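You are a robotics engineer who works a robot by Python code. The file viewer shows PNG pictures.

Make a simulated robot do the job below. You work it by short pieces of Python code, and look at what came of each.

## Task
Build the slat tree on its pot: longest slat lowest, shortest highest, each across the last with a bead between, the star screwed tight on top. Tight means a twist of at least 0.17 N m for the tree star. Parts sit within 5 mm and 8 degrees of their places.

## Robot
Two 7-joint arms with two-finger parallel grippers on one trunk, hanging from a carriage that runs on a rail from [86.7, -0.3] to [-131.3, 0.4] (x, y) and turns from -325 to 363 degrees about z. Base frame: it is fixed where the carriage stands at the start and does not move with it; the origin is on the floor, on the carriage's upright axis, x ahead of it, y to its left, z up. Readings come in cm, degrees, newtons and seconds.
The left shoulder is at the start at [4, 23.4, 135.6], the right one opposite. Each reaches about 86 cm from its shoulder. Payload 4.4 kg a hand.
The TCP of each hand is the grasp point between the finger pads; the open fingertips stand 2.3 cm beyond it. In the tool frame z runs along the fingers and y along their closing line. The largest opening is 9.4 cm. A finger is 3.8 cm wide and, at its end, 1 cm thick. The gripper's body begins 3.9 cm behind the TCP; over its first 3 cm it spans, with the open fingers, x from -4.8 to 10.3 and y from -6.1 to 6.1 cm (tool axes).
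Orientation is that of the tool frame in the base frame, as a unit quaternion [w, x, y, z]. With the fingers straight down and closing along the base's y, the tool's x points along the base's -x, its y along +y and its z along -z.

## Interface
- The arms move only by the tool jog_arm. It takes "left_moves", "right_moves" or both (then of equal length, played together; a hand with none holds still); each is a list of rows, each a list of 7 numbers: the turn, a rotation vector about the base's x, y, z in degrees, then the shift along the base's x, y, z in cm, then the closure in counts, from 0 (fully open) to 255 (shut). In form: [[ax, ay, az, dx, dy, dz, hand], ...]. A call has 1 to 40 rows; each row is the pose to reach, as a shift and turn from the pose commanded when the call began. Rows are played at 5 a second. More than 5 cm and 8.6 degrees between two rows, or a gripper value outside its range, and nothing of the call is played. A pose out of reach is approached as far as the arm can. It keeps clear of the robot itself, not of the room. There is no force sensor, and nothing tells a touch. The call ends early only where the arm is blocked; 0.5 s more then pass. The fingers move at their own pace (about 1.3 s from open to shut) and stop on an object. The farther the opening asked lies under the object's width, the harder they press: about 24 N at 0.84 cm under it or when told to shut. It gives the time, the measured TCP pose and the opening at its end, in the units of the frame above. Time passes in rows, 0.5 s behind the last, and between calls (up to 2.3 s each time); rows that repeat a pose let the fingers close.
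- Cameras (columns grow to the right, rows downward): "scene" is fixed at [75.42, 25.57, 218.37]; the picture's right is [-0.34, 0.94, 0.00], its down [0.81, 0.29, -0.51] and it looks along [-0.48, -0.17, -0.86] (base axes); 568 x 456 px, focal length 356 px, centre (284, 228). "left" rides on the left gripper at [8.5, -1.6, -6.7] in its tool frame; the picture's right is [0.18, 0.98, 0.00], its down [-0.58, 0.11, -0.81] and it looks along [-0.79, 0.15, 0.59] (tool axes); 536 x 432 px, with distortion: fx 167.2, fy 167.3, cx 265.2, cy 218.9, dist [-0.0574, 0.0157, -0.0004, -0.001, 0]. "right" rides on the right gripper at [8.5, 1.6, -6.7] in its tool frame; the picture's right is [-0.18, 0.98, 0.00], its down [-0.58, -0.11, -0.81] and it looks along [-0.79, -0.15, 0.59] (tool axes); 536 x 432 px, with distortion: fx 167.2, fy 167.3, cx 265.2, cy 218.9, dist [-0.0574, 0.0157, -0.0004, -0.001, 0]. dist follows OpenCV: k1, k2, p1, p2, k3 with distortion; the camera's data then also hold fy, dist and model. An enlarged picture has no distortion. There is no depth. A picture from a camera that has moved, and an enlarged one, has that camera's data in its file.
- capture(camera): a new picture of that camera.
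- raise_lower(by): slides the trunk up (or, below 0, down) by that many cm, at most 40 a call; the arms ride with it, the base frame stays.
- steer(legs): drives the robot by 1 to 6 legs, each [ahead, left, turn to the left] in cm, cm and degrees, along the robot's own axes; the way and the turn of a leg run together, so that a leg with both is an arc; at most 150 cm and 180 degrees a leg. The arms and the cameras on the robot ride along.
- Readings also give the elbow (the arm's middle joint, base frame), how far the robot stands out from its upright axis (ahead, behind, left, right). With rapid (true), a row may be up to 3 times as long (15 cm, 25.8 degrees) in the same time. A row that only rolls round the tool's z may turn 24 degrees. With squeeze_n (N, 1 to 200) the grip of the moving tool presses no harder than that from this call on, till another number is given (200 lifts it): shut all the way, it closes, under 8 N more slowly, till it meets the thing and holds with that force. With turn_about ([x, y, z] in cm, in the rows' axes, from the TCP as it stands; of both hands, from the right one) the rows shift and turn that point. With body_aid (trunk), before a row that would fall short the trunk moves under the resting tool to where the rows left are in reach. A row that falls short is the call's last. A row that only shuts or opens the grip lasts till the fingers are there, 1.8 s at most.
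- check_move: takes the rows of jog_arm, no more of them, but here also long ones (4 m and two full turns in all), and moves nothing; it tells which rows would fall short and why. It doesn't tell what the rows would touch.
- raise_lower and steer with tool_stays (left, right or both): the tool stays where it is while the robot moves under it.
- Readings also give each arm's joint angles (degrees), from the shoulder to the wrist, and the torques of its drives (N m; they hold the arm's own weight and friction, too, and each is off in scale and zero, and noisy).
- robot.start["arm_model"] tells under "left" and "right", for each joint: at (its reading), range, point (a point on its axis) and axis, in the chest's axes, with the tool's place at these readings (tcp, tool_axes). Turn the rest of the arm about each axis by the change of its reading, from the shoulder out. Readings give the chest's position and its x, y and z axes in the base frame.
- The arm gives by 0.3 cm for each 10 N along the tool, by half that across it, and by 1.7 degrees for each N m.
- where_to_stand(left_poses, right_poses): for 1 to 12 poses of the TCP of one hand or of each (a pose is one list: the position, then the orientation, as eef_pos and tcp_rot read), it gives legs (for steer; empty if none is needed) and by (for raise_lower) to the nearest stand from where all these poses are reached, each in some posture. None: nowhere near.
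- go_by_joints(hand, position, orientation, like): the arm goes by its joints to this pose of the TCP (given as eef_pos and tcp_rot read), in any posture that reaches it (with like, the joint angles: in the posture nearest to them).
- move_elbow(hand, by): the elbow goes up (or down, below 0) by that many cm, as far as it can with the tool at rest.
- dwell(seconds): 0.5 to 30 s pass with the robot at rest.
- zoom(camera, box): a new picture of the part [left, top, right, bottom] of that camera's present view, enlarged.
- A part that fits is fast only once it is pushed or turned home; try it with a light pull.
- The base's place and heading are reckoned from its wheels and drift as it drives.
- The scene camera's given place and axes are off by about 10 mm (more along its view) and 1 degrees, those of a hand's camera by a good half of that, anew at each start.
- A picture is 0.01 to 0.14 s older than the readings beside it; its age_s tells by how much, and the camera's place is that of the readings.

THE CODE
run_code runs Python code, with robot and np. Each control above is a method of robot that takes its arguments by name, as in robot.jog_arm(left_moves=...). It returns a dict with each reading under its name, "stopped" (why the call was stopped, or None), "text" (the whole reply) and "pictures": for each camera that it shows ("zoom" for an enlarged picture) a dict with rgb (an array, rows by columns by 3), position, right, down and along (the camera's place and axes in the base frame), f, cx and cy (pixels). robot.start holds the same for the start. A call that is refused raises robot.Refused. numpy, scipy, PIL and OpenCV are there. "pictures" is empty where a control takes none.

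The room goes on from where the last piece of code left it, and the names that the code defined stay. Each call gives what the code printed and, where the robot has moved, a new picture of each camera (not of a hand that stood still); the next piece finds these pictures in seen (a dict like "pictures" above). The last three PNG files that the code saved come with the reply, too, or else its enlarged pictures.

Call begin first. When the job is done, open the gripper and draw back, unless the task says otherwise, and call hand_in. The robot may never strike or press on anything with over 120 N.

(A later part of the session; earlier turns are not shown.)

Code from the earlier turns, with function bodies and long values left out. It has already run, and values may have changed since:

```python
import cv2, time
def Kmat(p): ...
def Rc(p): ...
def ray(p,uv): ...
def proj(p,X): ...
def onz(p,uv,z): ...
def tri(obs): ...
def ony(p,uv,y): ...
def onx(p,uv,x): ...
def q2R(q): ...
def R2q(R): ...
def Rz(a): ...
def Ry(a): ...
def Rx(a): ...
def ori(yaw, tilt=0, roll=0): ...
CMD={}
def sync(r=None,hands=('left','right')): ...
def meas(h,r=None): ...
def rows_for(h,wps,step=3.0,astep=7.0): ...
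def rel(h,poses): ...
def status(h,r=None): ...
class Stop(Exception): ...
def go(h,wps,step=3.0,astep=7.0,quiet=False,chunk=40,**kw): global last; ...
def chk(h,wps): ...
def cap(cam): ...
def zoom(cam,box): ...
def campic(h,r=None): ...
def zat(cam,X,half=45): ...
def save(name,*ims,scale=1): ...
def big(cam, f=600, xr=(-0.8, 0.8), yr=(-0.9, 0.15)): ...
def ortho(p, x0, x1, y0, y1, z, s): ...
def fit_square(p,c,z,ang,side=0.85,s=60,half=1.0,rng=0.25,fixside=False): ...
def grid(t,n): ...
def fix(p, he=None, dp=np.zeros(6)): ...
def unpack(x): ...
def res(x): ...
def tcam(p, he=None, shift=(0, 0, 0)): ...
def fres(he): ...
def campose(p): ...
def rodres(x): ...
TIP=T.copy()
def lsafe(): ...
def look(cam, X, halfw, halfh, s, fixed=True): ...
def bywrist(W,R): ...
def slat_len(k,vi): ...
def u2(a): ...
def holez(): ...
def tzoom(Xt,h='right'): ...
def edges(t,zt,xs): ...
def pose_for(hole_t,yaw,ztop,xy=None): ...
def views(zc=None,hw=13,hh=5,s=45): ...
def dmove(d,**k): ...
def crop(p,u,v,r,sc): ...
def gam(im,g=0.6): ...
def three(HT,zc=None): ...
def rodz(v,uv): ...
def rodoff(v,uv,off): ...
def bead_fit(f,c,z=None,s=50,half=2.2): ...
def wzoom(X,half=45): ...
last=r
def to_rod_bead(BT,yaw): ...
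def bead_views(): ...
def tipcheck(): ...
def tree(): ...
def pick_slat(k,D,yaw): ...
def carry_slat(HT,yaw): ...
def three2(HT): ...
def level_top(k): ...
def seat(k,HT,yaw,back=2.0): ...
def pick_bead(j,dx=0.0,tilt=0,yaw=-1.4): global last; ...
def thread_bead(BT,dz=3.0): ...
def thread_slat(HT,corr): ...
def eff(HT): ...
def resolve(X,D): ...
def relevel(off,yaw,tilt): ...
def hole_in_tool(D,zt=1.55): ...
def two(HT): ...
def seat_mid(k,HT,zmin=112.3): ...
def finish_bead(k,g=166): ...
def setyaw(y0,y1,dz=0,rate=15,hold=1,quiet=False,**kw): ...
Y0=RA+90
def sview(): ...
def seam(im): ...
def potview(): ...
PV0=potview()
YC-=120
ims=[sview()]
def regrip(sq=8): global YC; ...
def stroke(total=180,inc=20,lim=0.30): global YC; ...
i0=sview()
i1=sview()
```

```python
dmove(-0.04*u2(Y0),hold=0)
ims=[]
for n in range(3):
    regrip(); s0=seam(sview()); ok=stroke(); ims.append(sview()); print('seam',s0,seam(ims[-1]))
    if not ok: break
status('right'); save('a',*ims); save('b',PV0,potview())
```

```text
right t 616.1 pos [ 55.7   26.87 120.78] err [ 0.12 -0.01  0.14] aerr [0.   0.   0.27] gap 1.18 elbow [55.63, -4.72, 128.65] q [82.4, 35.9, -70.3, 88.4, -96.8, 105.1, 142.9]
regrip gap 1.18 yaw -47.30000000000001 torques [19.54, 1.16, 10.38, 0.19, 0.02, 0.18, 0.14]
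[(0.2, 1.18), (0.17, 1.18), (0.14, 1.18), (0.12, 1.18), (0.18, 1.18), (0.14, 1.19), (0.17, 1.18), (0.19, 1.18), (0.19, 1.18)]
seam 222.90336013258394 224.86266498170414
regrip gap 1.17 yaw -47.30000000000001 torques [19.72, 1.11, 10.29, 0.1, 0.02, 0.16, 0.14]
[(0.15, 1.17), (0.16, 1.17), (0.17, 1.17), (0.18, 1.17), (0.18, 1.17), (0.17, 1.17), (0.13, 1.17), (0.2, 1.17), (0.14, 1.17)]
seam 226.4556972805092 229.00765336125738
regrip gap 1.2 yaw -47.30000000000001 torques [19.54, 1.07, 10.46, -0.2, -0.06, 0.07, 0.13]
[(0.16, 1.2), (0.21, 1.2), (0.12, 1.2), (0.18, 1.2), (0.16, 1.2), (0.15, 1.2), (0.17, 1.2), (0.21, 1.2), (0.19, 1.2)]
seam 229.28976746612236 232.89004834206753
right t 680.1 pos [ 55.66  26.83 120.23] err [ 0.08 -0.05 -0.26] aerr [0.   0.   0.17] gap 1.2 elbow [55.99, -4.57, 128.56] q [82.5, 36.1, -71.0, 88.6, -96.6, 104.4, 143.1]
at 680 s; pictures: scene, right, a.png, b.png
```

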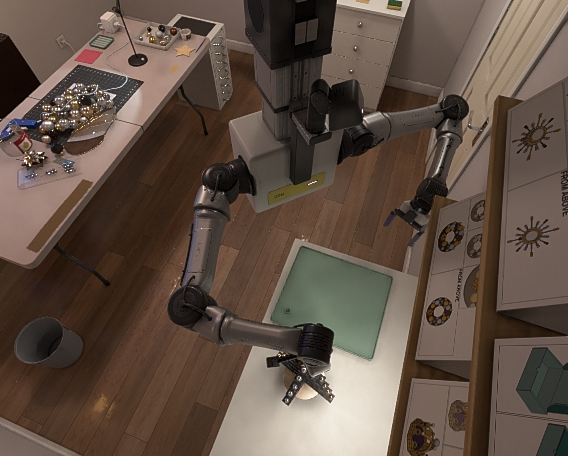

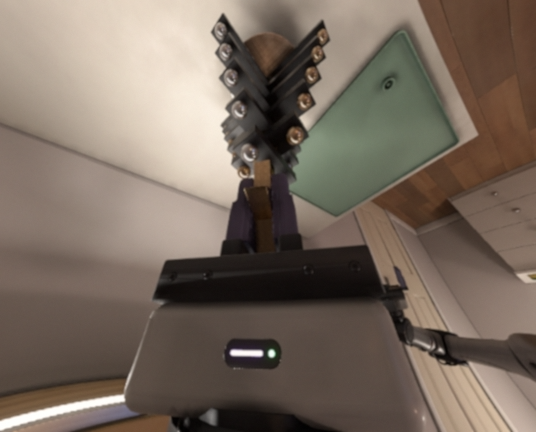

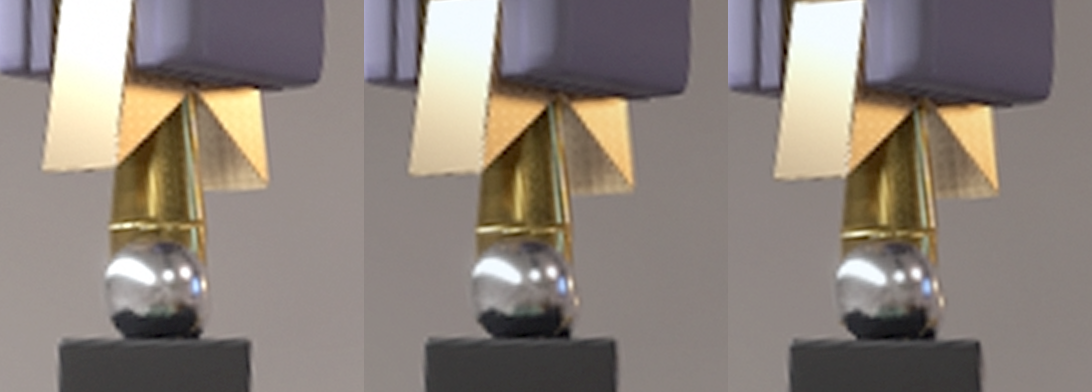

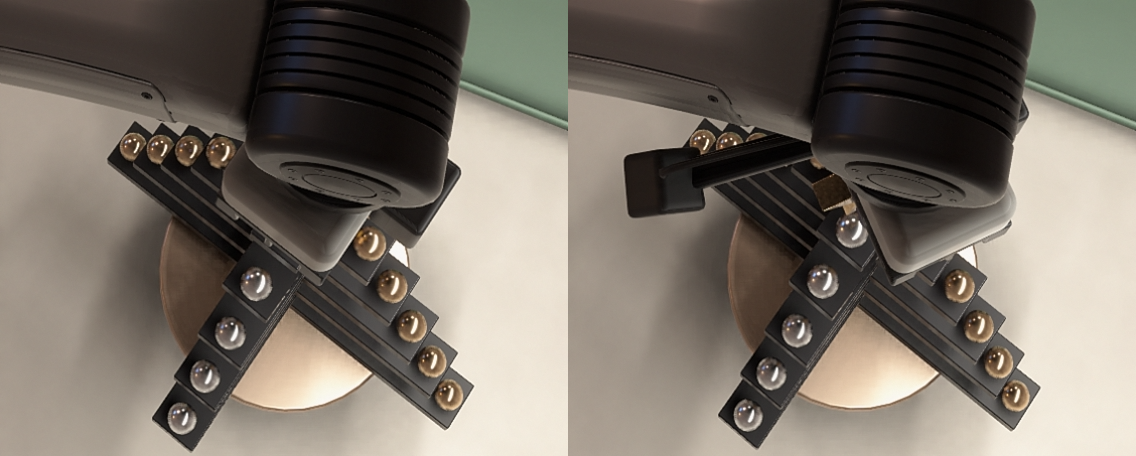

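```python
def legv(im): return None
ims=[]
for n in range(2):
    regrip(); ok=stroke(inc=15,lim=0.27); ims.append(sview()); print('seam',seam(ims[-1]))
    if not ok: break
status('right'); save('a',*ims,gam(tzoom([0,0,6])['rgb'][:392])); save('b',PV0,potview())
```

```text
regrip gap 1.21 yaw -47.30000000000001 torques [19.78, 1.25, 10.47, 0.05, -0.02, 0.15, 0.12]
[(0.15, 1.21), (0.13, 1.21), (0.18, 1.21), (0.22, 1.21), (0.18, 1.21), (0.17, 1.21), (0.19, 1.21), (0.17, 1.21), (0.19, 1.21), (0.18, 1.22), (0.17, 1.21), (0.15, 1.21)]
seam 226.99681071399453
regrip gap 1.18 yaw -47.30000000000001 torques [19.5, 0.99, 10.28, 0.25, -0.02, 0.08, 0.14]
[(0.15, 1.18), (0.16, 1.18), (0.16, 1.18), (0.15, 1.18), (0.18, 1.18), (0.17, 1.18), (0.15, 1.18), (0.18, 1.18), (0.1, 1.18), (0.15, 1.19), (0.18, 1.18), (0.18, 1.18)]
seam 237.03536238974172
right t 730.7 pos [ 55.63  26.88 120.34] err [ 0.05  0.   -0.05] aerr [-0.05 -0.1   0.27] gap 1.18 elbow [55.88, -4.63, 127.86] q [80.6, 35.5, -67.9, 88.7, -98.4, 106.3, 142.8]
at 731 s; pictures: scene, a.png, b.png
```

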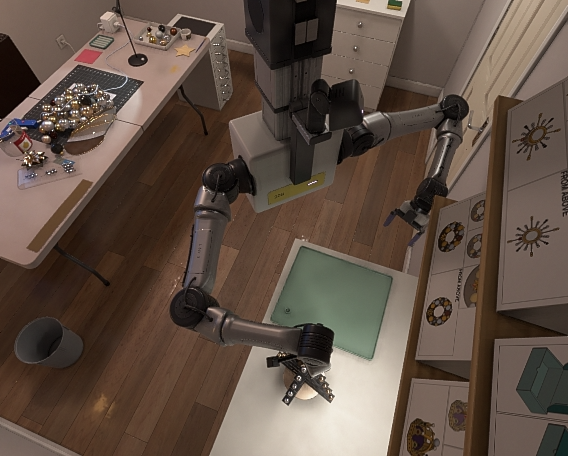

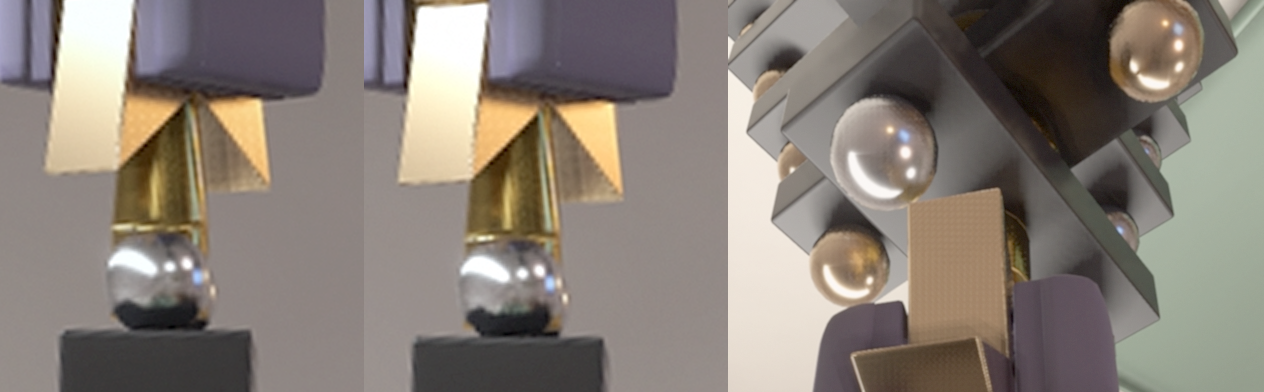

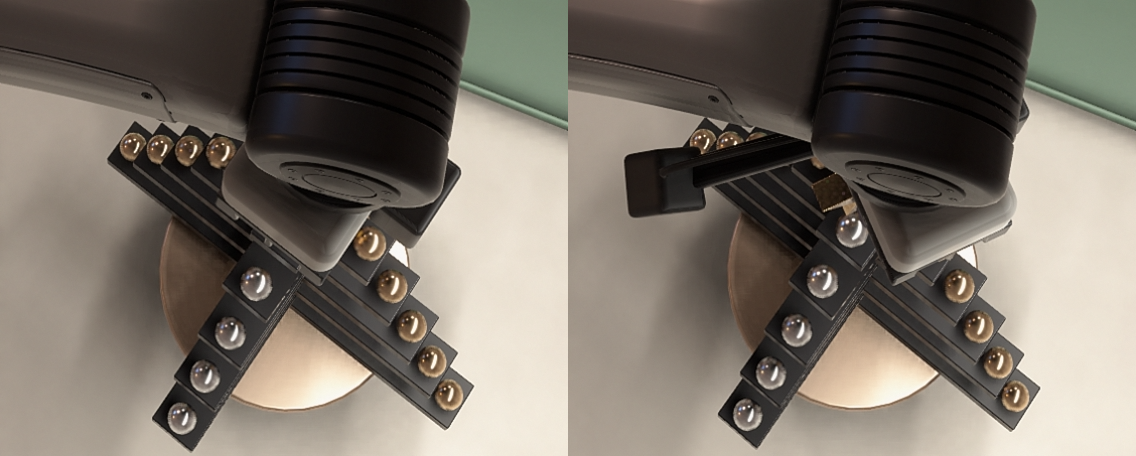

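```python
def track(z,c,r=20,sr=45):
    a=PV0['rgb'][c[1]-r:c[1]+r,c[0]-r:c[0]+r]; y0=max(0,c[1]-r-sr); x0=max(0,c[0]-r-sr)
    m=cv2.matchTemplate(z['rgb'][y0:c[1]+r+sr,x0:c[0]+r+sr],a,cv2.TM_CCOEFF_NORMED); _,s,_,l=cv2.minMaxLoc(m)
    return np.array([x0+l[0]+r,y0+l[1]+r],float),s
def treeturn():
    z=potview(); out=[]; C=np.array([283.,287.])
    for c in ((455,405),(175,428)):
        q,s=track(z,c,r=22,sr=30); a=np.array(c)-C; b=q-C
        out.append((round(float(np.degrees(np.arctan2(a[0]*b[1]-a[1]*b[0],a@b))),1),round(s,2)))
    return out
print(treeturn())
def stroke2(total=180,inc=10,lim=0.26,turnlim=3):
    global YC
    log=[]; t0=max(treeturn(),key=lambda v:v[1])[0]
    for i in range(int(round(total/inc))):
        if YC-inc<-245: print('end of range',log); return True
        setyaw(YC,YC-inc,dz=-0.1*inc/360,rate=5,hold=0,quiet=True); YC-=inc
        tq=last['right_joint torques'][6]; gp=last['right_finger_gap']; tt=max(treeturn(),key=lambda v:v[1]); log.append((tq,gp,tt[0]))
        if tq>lim or gp>1.3 or abs(tt[0]-t0)>turnlim or tt[1]<0.6: print('stopped at',YC,log,tt); return False
    print(log); return True
ims=[]
for n in range(2):
    regrip(); ok=stroke2(); ims.append(sview())
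    if not ok: break
status('right'); save('a',*ims,gam(tzoom([0,0,6])['rgb'][:392])); save('b',PV0,potview())
```

```text
[(0.8, 0.98), (1.3, 0.97)]
regrip gap 1.16 yaw -47.30000000000001 torques [19.49, 1.32, 10.24, 0.49, 0.1, 0.21, 0.11]
stopped at -87.30000000000001 [(0.16, 1.16, 0.8), (0.17, 1.16, 0.8), (0.17, 1.16, 0.8), (0.28, 1.16, 0.8)] (0.8, 0.98)
right t 746.8 pos [ 55.63  26.9  120.32] err [ 0.05  0.02 -0.06] aerr [ 0.   -0.16  0.46] gap 1.16 elbow [55.95, -5.01, 129.2] q [83.4, 36.3, -72.4, 88.7, -95.7, 103.5, 3.1]
at 747 s; pictures: scene, right, a.png, b.png
```

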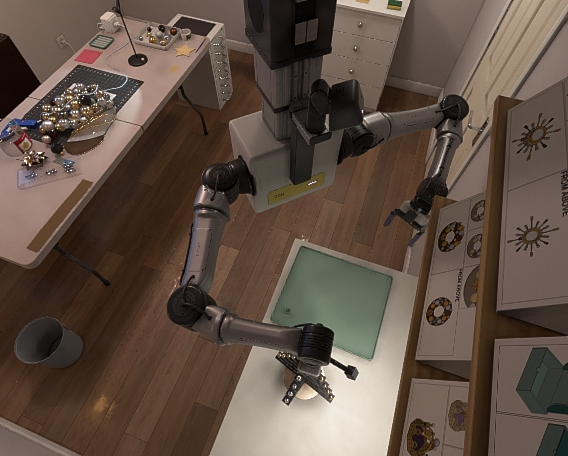

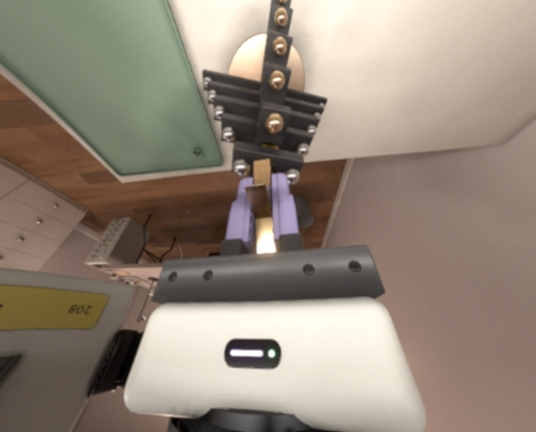

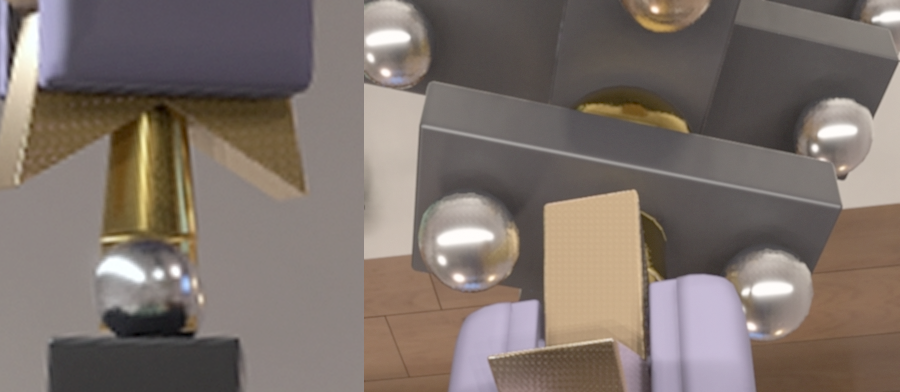

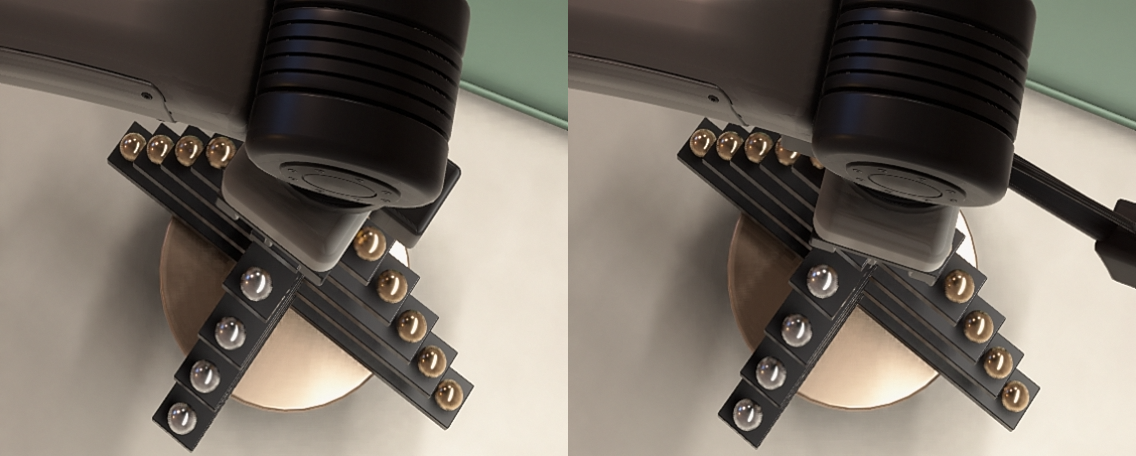

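```python
def tq7(n=6):
    global last
    v=[]
    for i in range(n): last=robot.dwell(seconds=0.5); v.append(last['right_joint torques'][6])
    return round(float(np.mean(v)),3),round(float(np.std(v)),3)
print('now',tq7(8))
for i in range(4):
    setyaw(YC,YC-2,rate=1,hold=0,quiet=True); YC-=2
    first=last['right_joint torques'][6]; m=tq7(5); tt=treeturn(); print(YC,first,m,last['right_finger_gap'],tt)
    if m[0]>0.38 or tt[0][0]>3.5: break
save('a',sview(),gam(tzoom([0,0,6])['rgb'][:392]))
```

```text
now (0.204, 0.009)
-89.30000000000001 0.28 (0.258, 0.01) 1.16 [(0.8, 0.98), (1.6, 0.97)]
-91.30000000000001 0.27 (0.28, 0.009) 1.16 [(0.8, 0.98), (1.6, 0.97)]
-93.30000000000001 0.36 (0.296, 0.023) 1.16 [(0.8, 0.98), (1.6, 0.98)]
-95.30000000000001 0.34 (0.308, 0.01) 1.16 [(0.8, 0.99), (1.6, 0.98)]
at 764 s; pictures: scene, right, a.png
```

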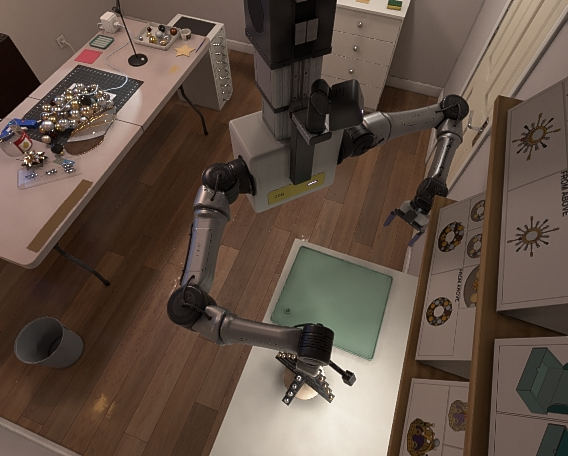

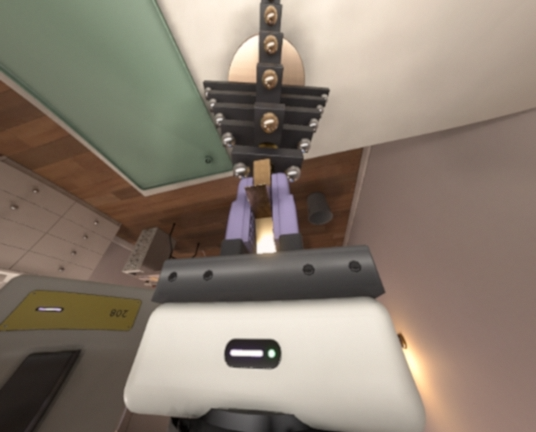

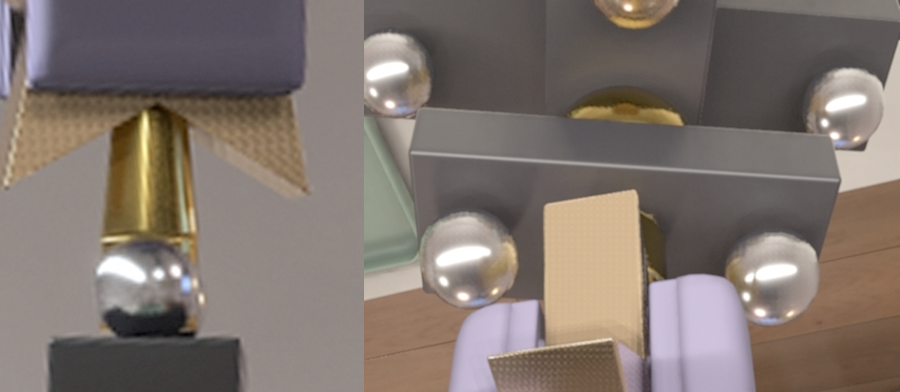

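```python
for i in range(6):
    setyaw(YC,YC-2,rate=1,hold=0,quiet=True); YC-=2
    first=last['right_joint torques'][6]; m=tq7(5); tt=treeturn(); print(YC,first,m,last['right_finger_gap'],tt)
    if m[0]>0.385 or tt[0][0]>3.5: break
save('a',sview(),gam(tzoom([0,0,6])['rgb'][:392]))
```

```text
-97.30000000000001 0.38 (0.328, 0.017) 1.16 [(0.8, 0.98), (1.6, 0.99)]
-99.30000000000001 0.42 (0.348, 0.022) 1.16 [(0.8, 0.98), (1.6, 0.99)]
-101.30000000000001 0.42 (0.368, 0.024) 1.17 [(0.8, 0.98), (1.6, 0.99)]
-103.30000000000001 0.46 (0.392, 0.016) 1.17 [(1.1, 0.98), (2.2, 0.98)]
at 776 s; pictures: scene, right, a.png
```

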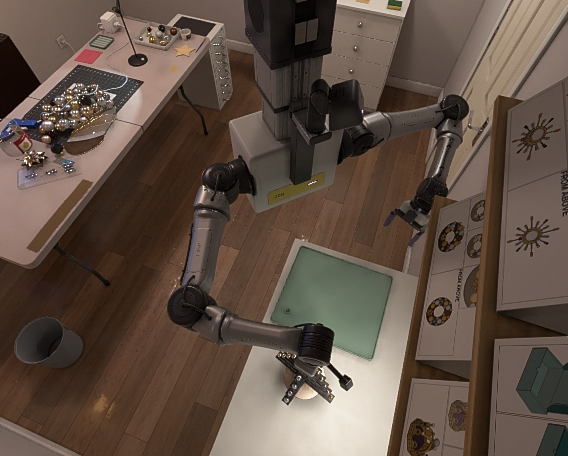

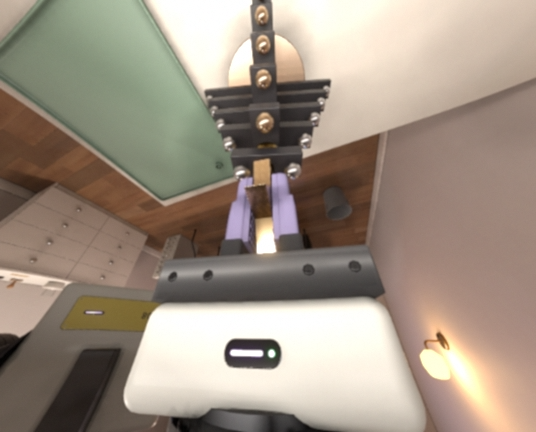

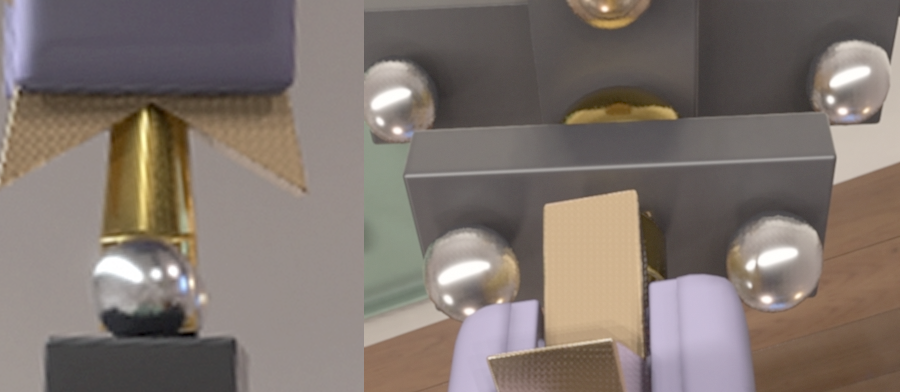

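```python
go('right',dict(g=120,hold=3),squeeze_n=200)
print('idle',tq7(8))
p=CMD['right'][0].copy(); p[2]=128.5
go('right',dict(p=p,step=1.5,hold=1))
go('right',[dict(p=[47,17,128.5],R=ori(-40,0),g=0),dict(p=[42,10,126],R=ori(20,0))])
tv=look('left',[TIP[0],TIP[1],105],14,21,22)
sz=zoom('scene',[262,335,346,412])
save('a',tv); save('b',sz,scale=2)
```

```text
right t 778.0 pos [ 55.6   26.93 120.31] err [ 0.02  0.05 -0.07] aerr [-0.09 -0.07  0.39] gap 5.01 elbow [55.98, -5.07, 129.05] q [83.1, 36.2, -71.9, 88.7, -96.0, 103.8, 19.1]
idle (0.131, 0.009)
right t 783.8 pos [ 55.71  26.95 128.39] err [ 0.13  0.07 -0.11] aerr [-0.09 -0.07  0.39] gap 5.01 elbow [55.76, -4.62, 136.7] q [97.5, 35.9, -81.4, 85.3, -84.9, 103.5, 18.7]
right t 788.0 pos [ 42.16  10.13 125.85] err [ 0.16  0.13 -0.15] aerr [-0.19 -0.27  0.39] gap 9.35 elbow [56.59, -18.03, 134.22] q [94.2, 56.4, -74.3, 132.2, -75.3, 102.8, -77.3]
at 788 s; pictures: scene, right, a.png, b.png
```

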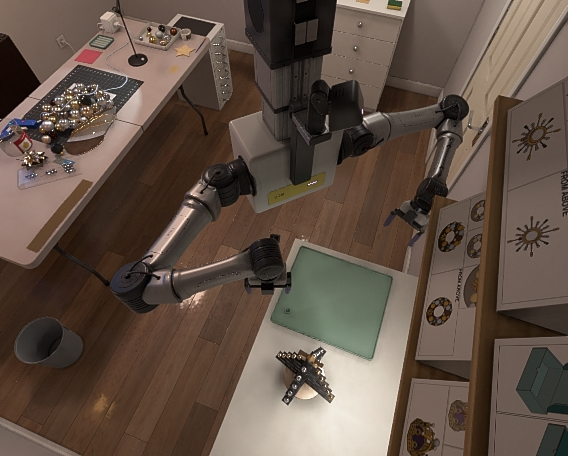

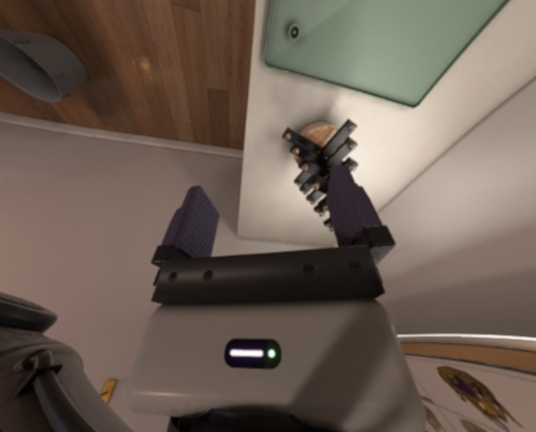

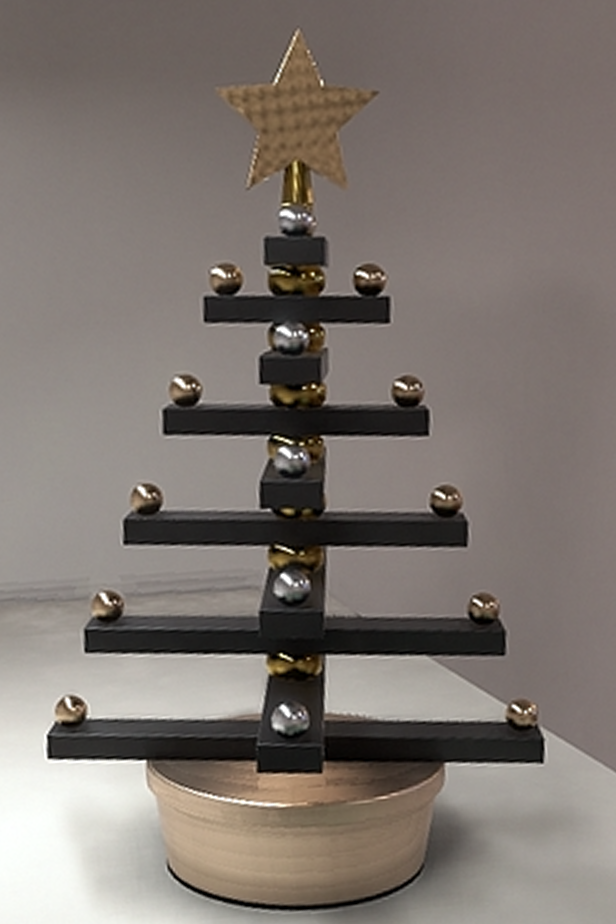

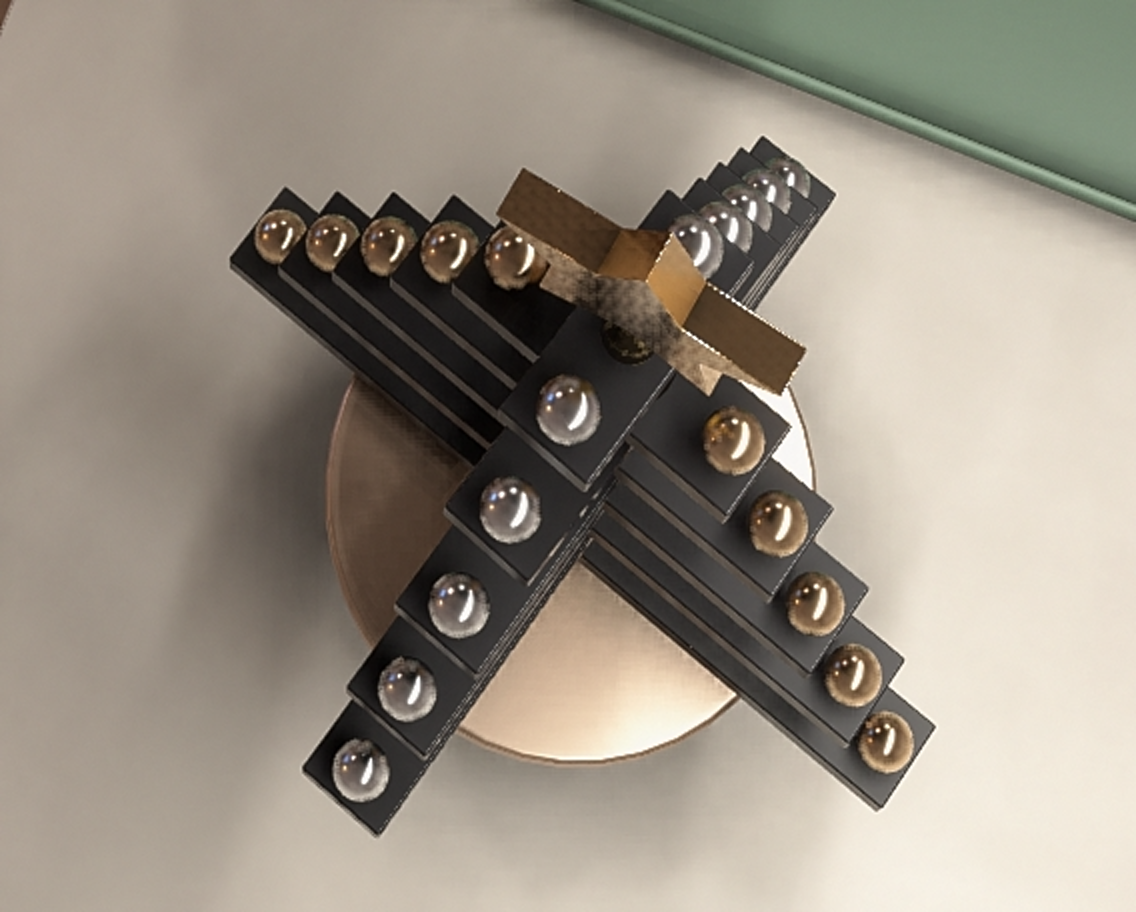

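```python
balls={0:((280,236),(885,742)),2:((333,242),(852,675)),4:((388,246),(815,603)),6:((449,251),(778,523)),8:((513,256),(733,440)),1:((786,180),(360,769)),3:((765,193),(407,688)),5:((746,209),(459,604)),7:((724,227),(510,509)),9:((694,245),(568,409))}
for k in range(10):
    a,b=[onz(sz,np.array(u)/2,level_top(k)+0.7+0.6) for u in balls[k]]; d=b-a
    print(k,'ball span %.1f'%np.linalg.norm(d),'yaw %.1f'%np.degrees(np.arctan2(d[1],d[0])),'centre',((a+b)/2)[:2])
go('right',dict(p=[50,8,117],R=ori(62,-35),hold=2))
v=look('right',TIP+[0,0,-1],5,5,55); v2=look('right',[TIP[0],TIP[1],106],13,17,17)
save('a',gam(v['rgb'],.75),gam(v2['rgb'],.75))
```

```text
0 ball span 20.9 yaw 71.2 centre [55.87 25.63]
1 ball span 19.2 yaw -18.9 centre [55.79 25.66]
2 ball span 17.3 yaw 71.2 centre [55.87 25.72]
3 ball span 15.6 yaw -18.8 centre [55.77 25.68]
4 ball span 13.7 yaw 71.0 centre [55.85 25.73]
5 ball span 12.0 yaw -18.9 centre [55.78 25.8 ]
6 ball span 10.1 yaw 71.2 centre [55.79 25.79]
7 ball span 8.4 yaw -20.0 centre [55.76 25.83]
8 ball span 6.5 yaw 70.7 centre [55.79 25.76]
9 ball span 4.7 yaw -20.3 centre [55.75 25.83]
right t 790.1 pos [ 49.95   8.05 117.1 ] err [-0.05  0.05  0.1 ] aerr [ 0.03 -0.29  0.04] gap 9.35 elbow [52.24, -32.22, 130.37] q [75.6, 79.3, -79.1, 141.2, -120.7, 66.1, -129.4]
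at 790 s; pictures: scene, right, a.png
```

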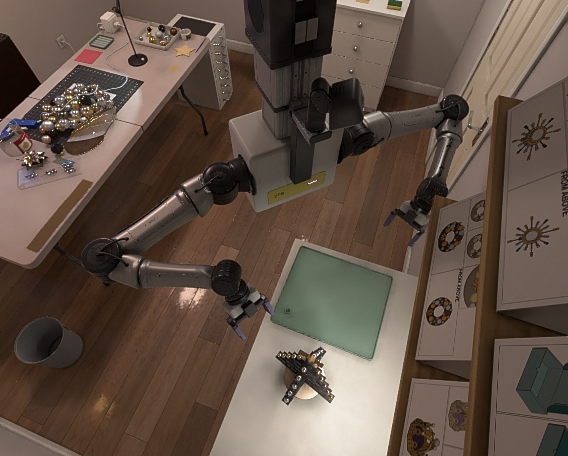

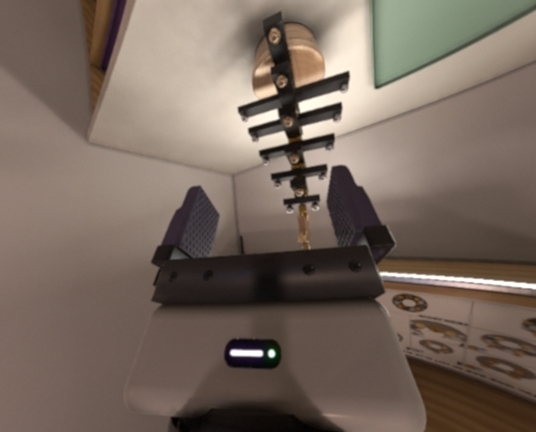

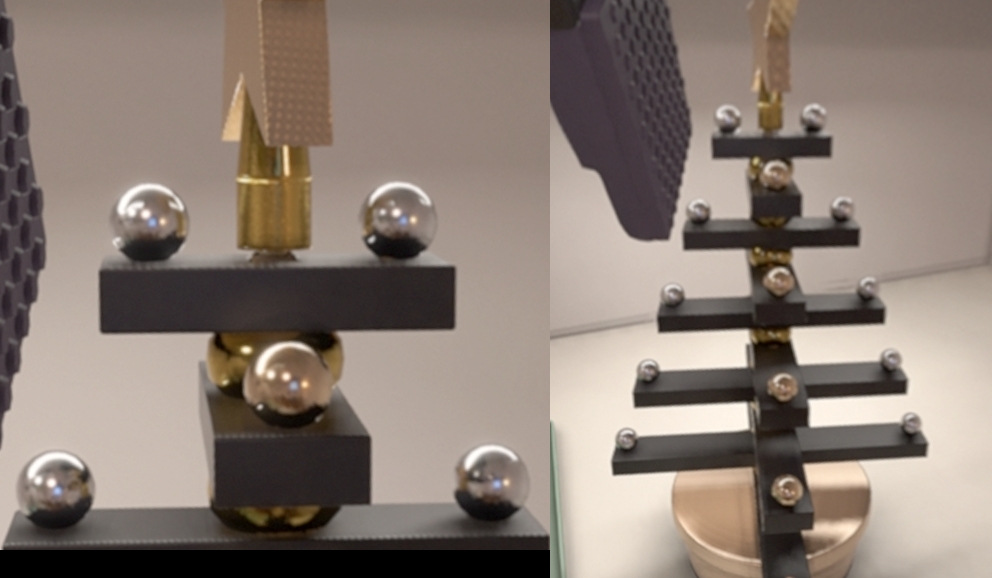

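```python
go('right',dict(p=[48,-4,120],R=ori(45,-10),hold=2))
last=robot.dwell(seconds=3)
print(last['left_finger_gap'],last['right_finger_gap'],treeturn())
save('a',look('left',[TIP[0],TIP[1],105],14,21,16),zoom('scene',[250,230,410,420]))
```

```text
right t 791.6 pos [ 48.17  -3.68 119.99] err [ 0.17  0.32 -0.01] aerr [-0.03 -0.31 -0.18] gap 9.35 elbow [48.0, -38.22, 132.85] q [80.8, 91.0, -72.5, 144.0, -91.4, 88.9, -126.6]
9.39 9.35 [(1.1, 0.98), (2.2, 0.97)]
at 795 s; pictures: scene, right, a.png
```

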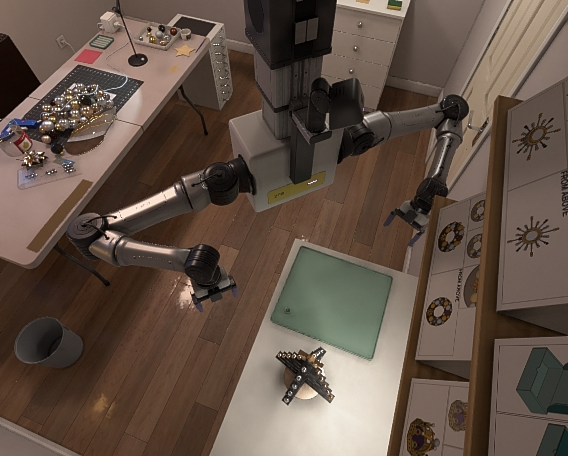

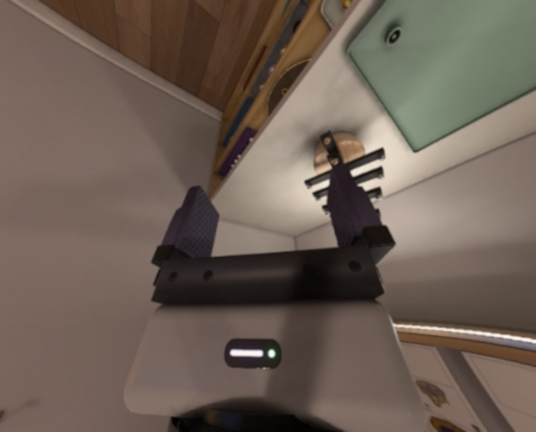

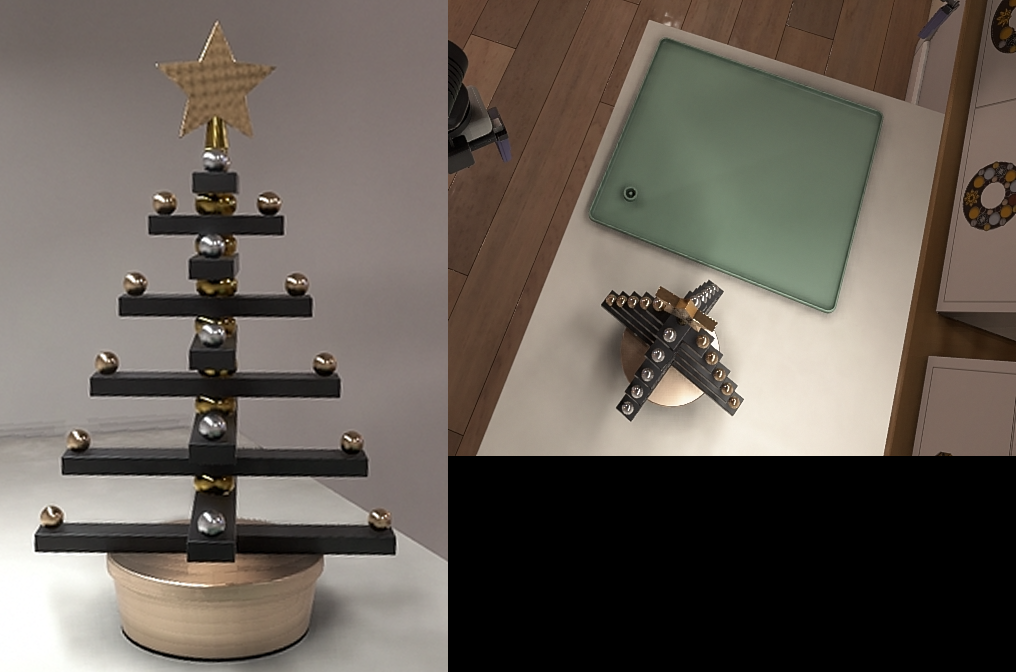

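Request:
hand_in()

```text
Handed in.
```

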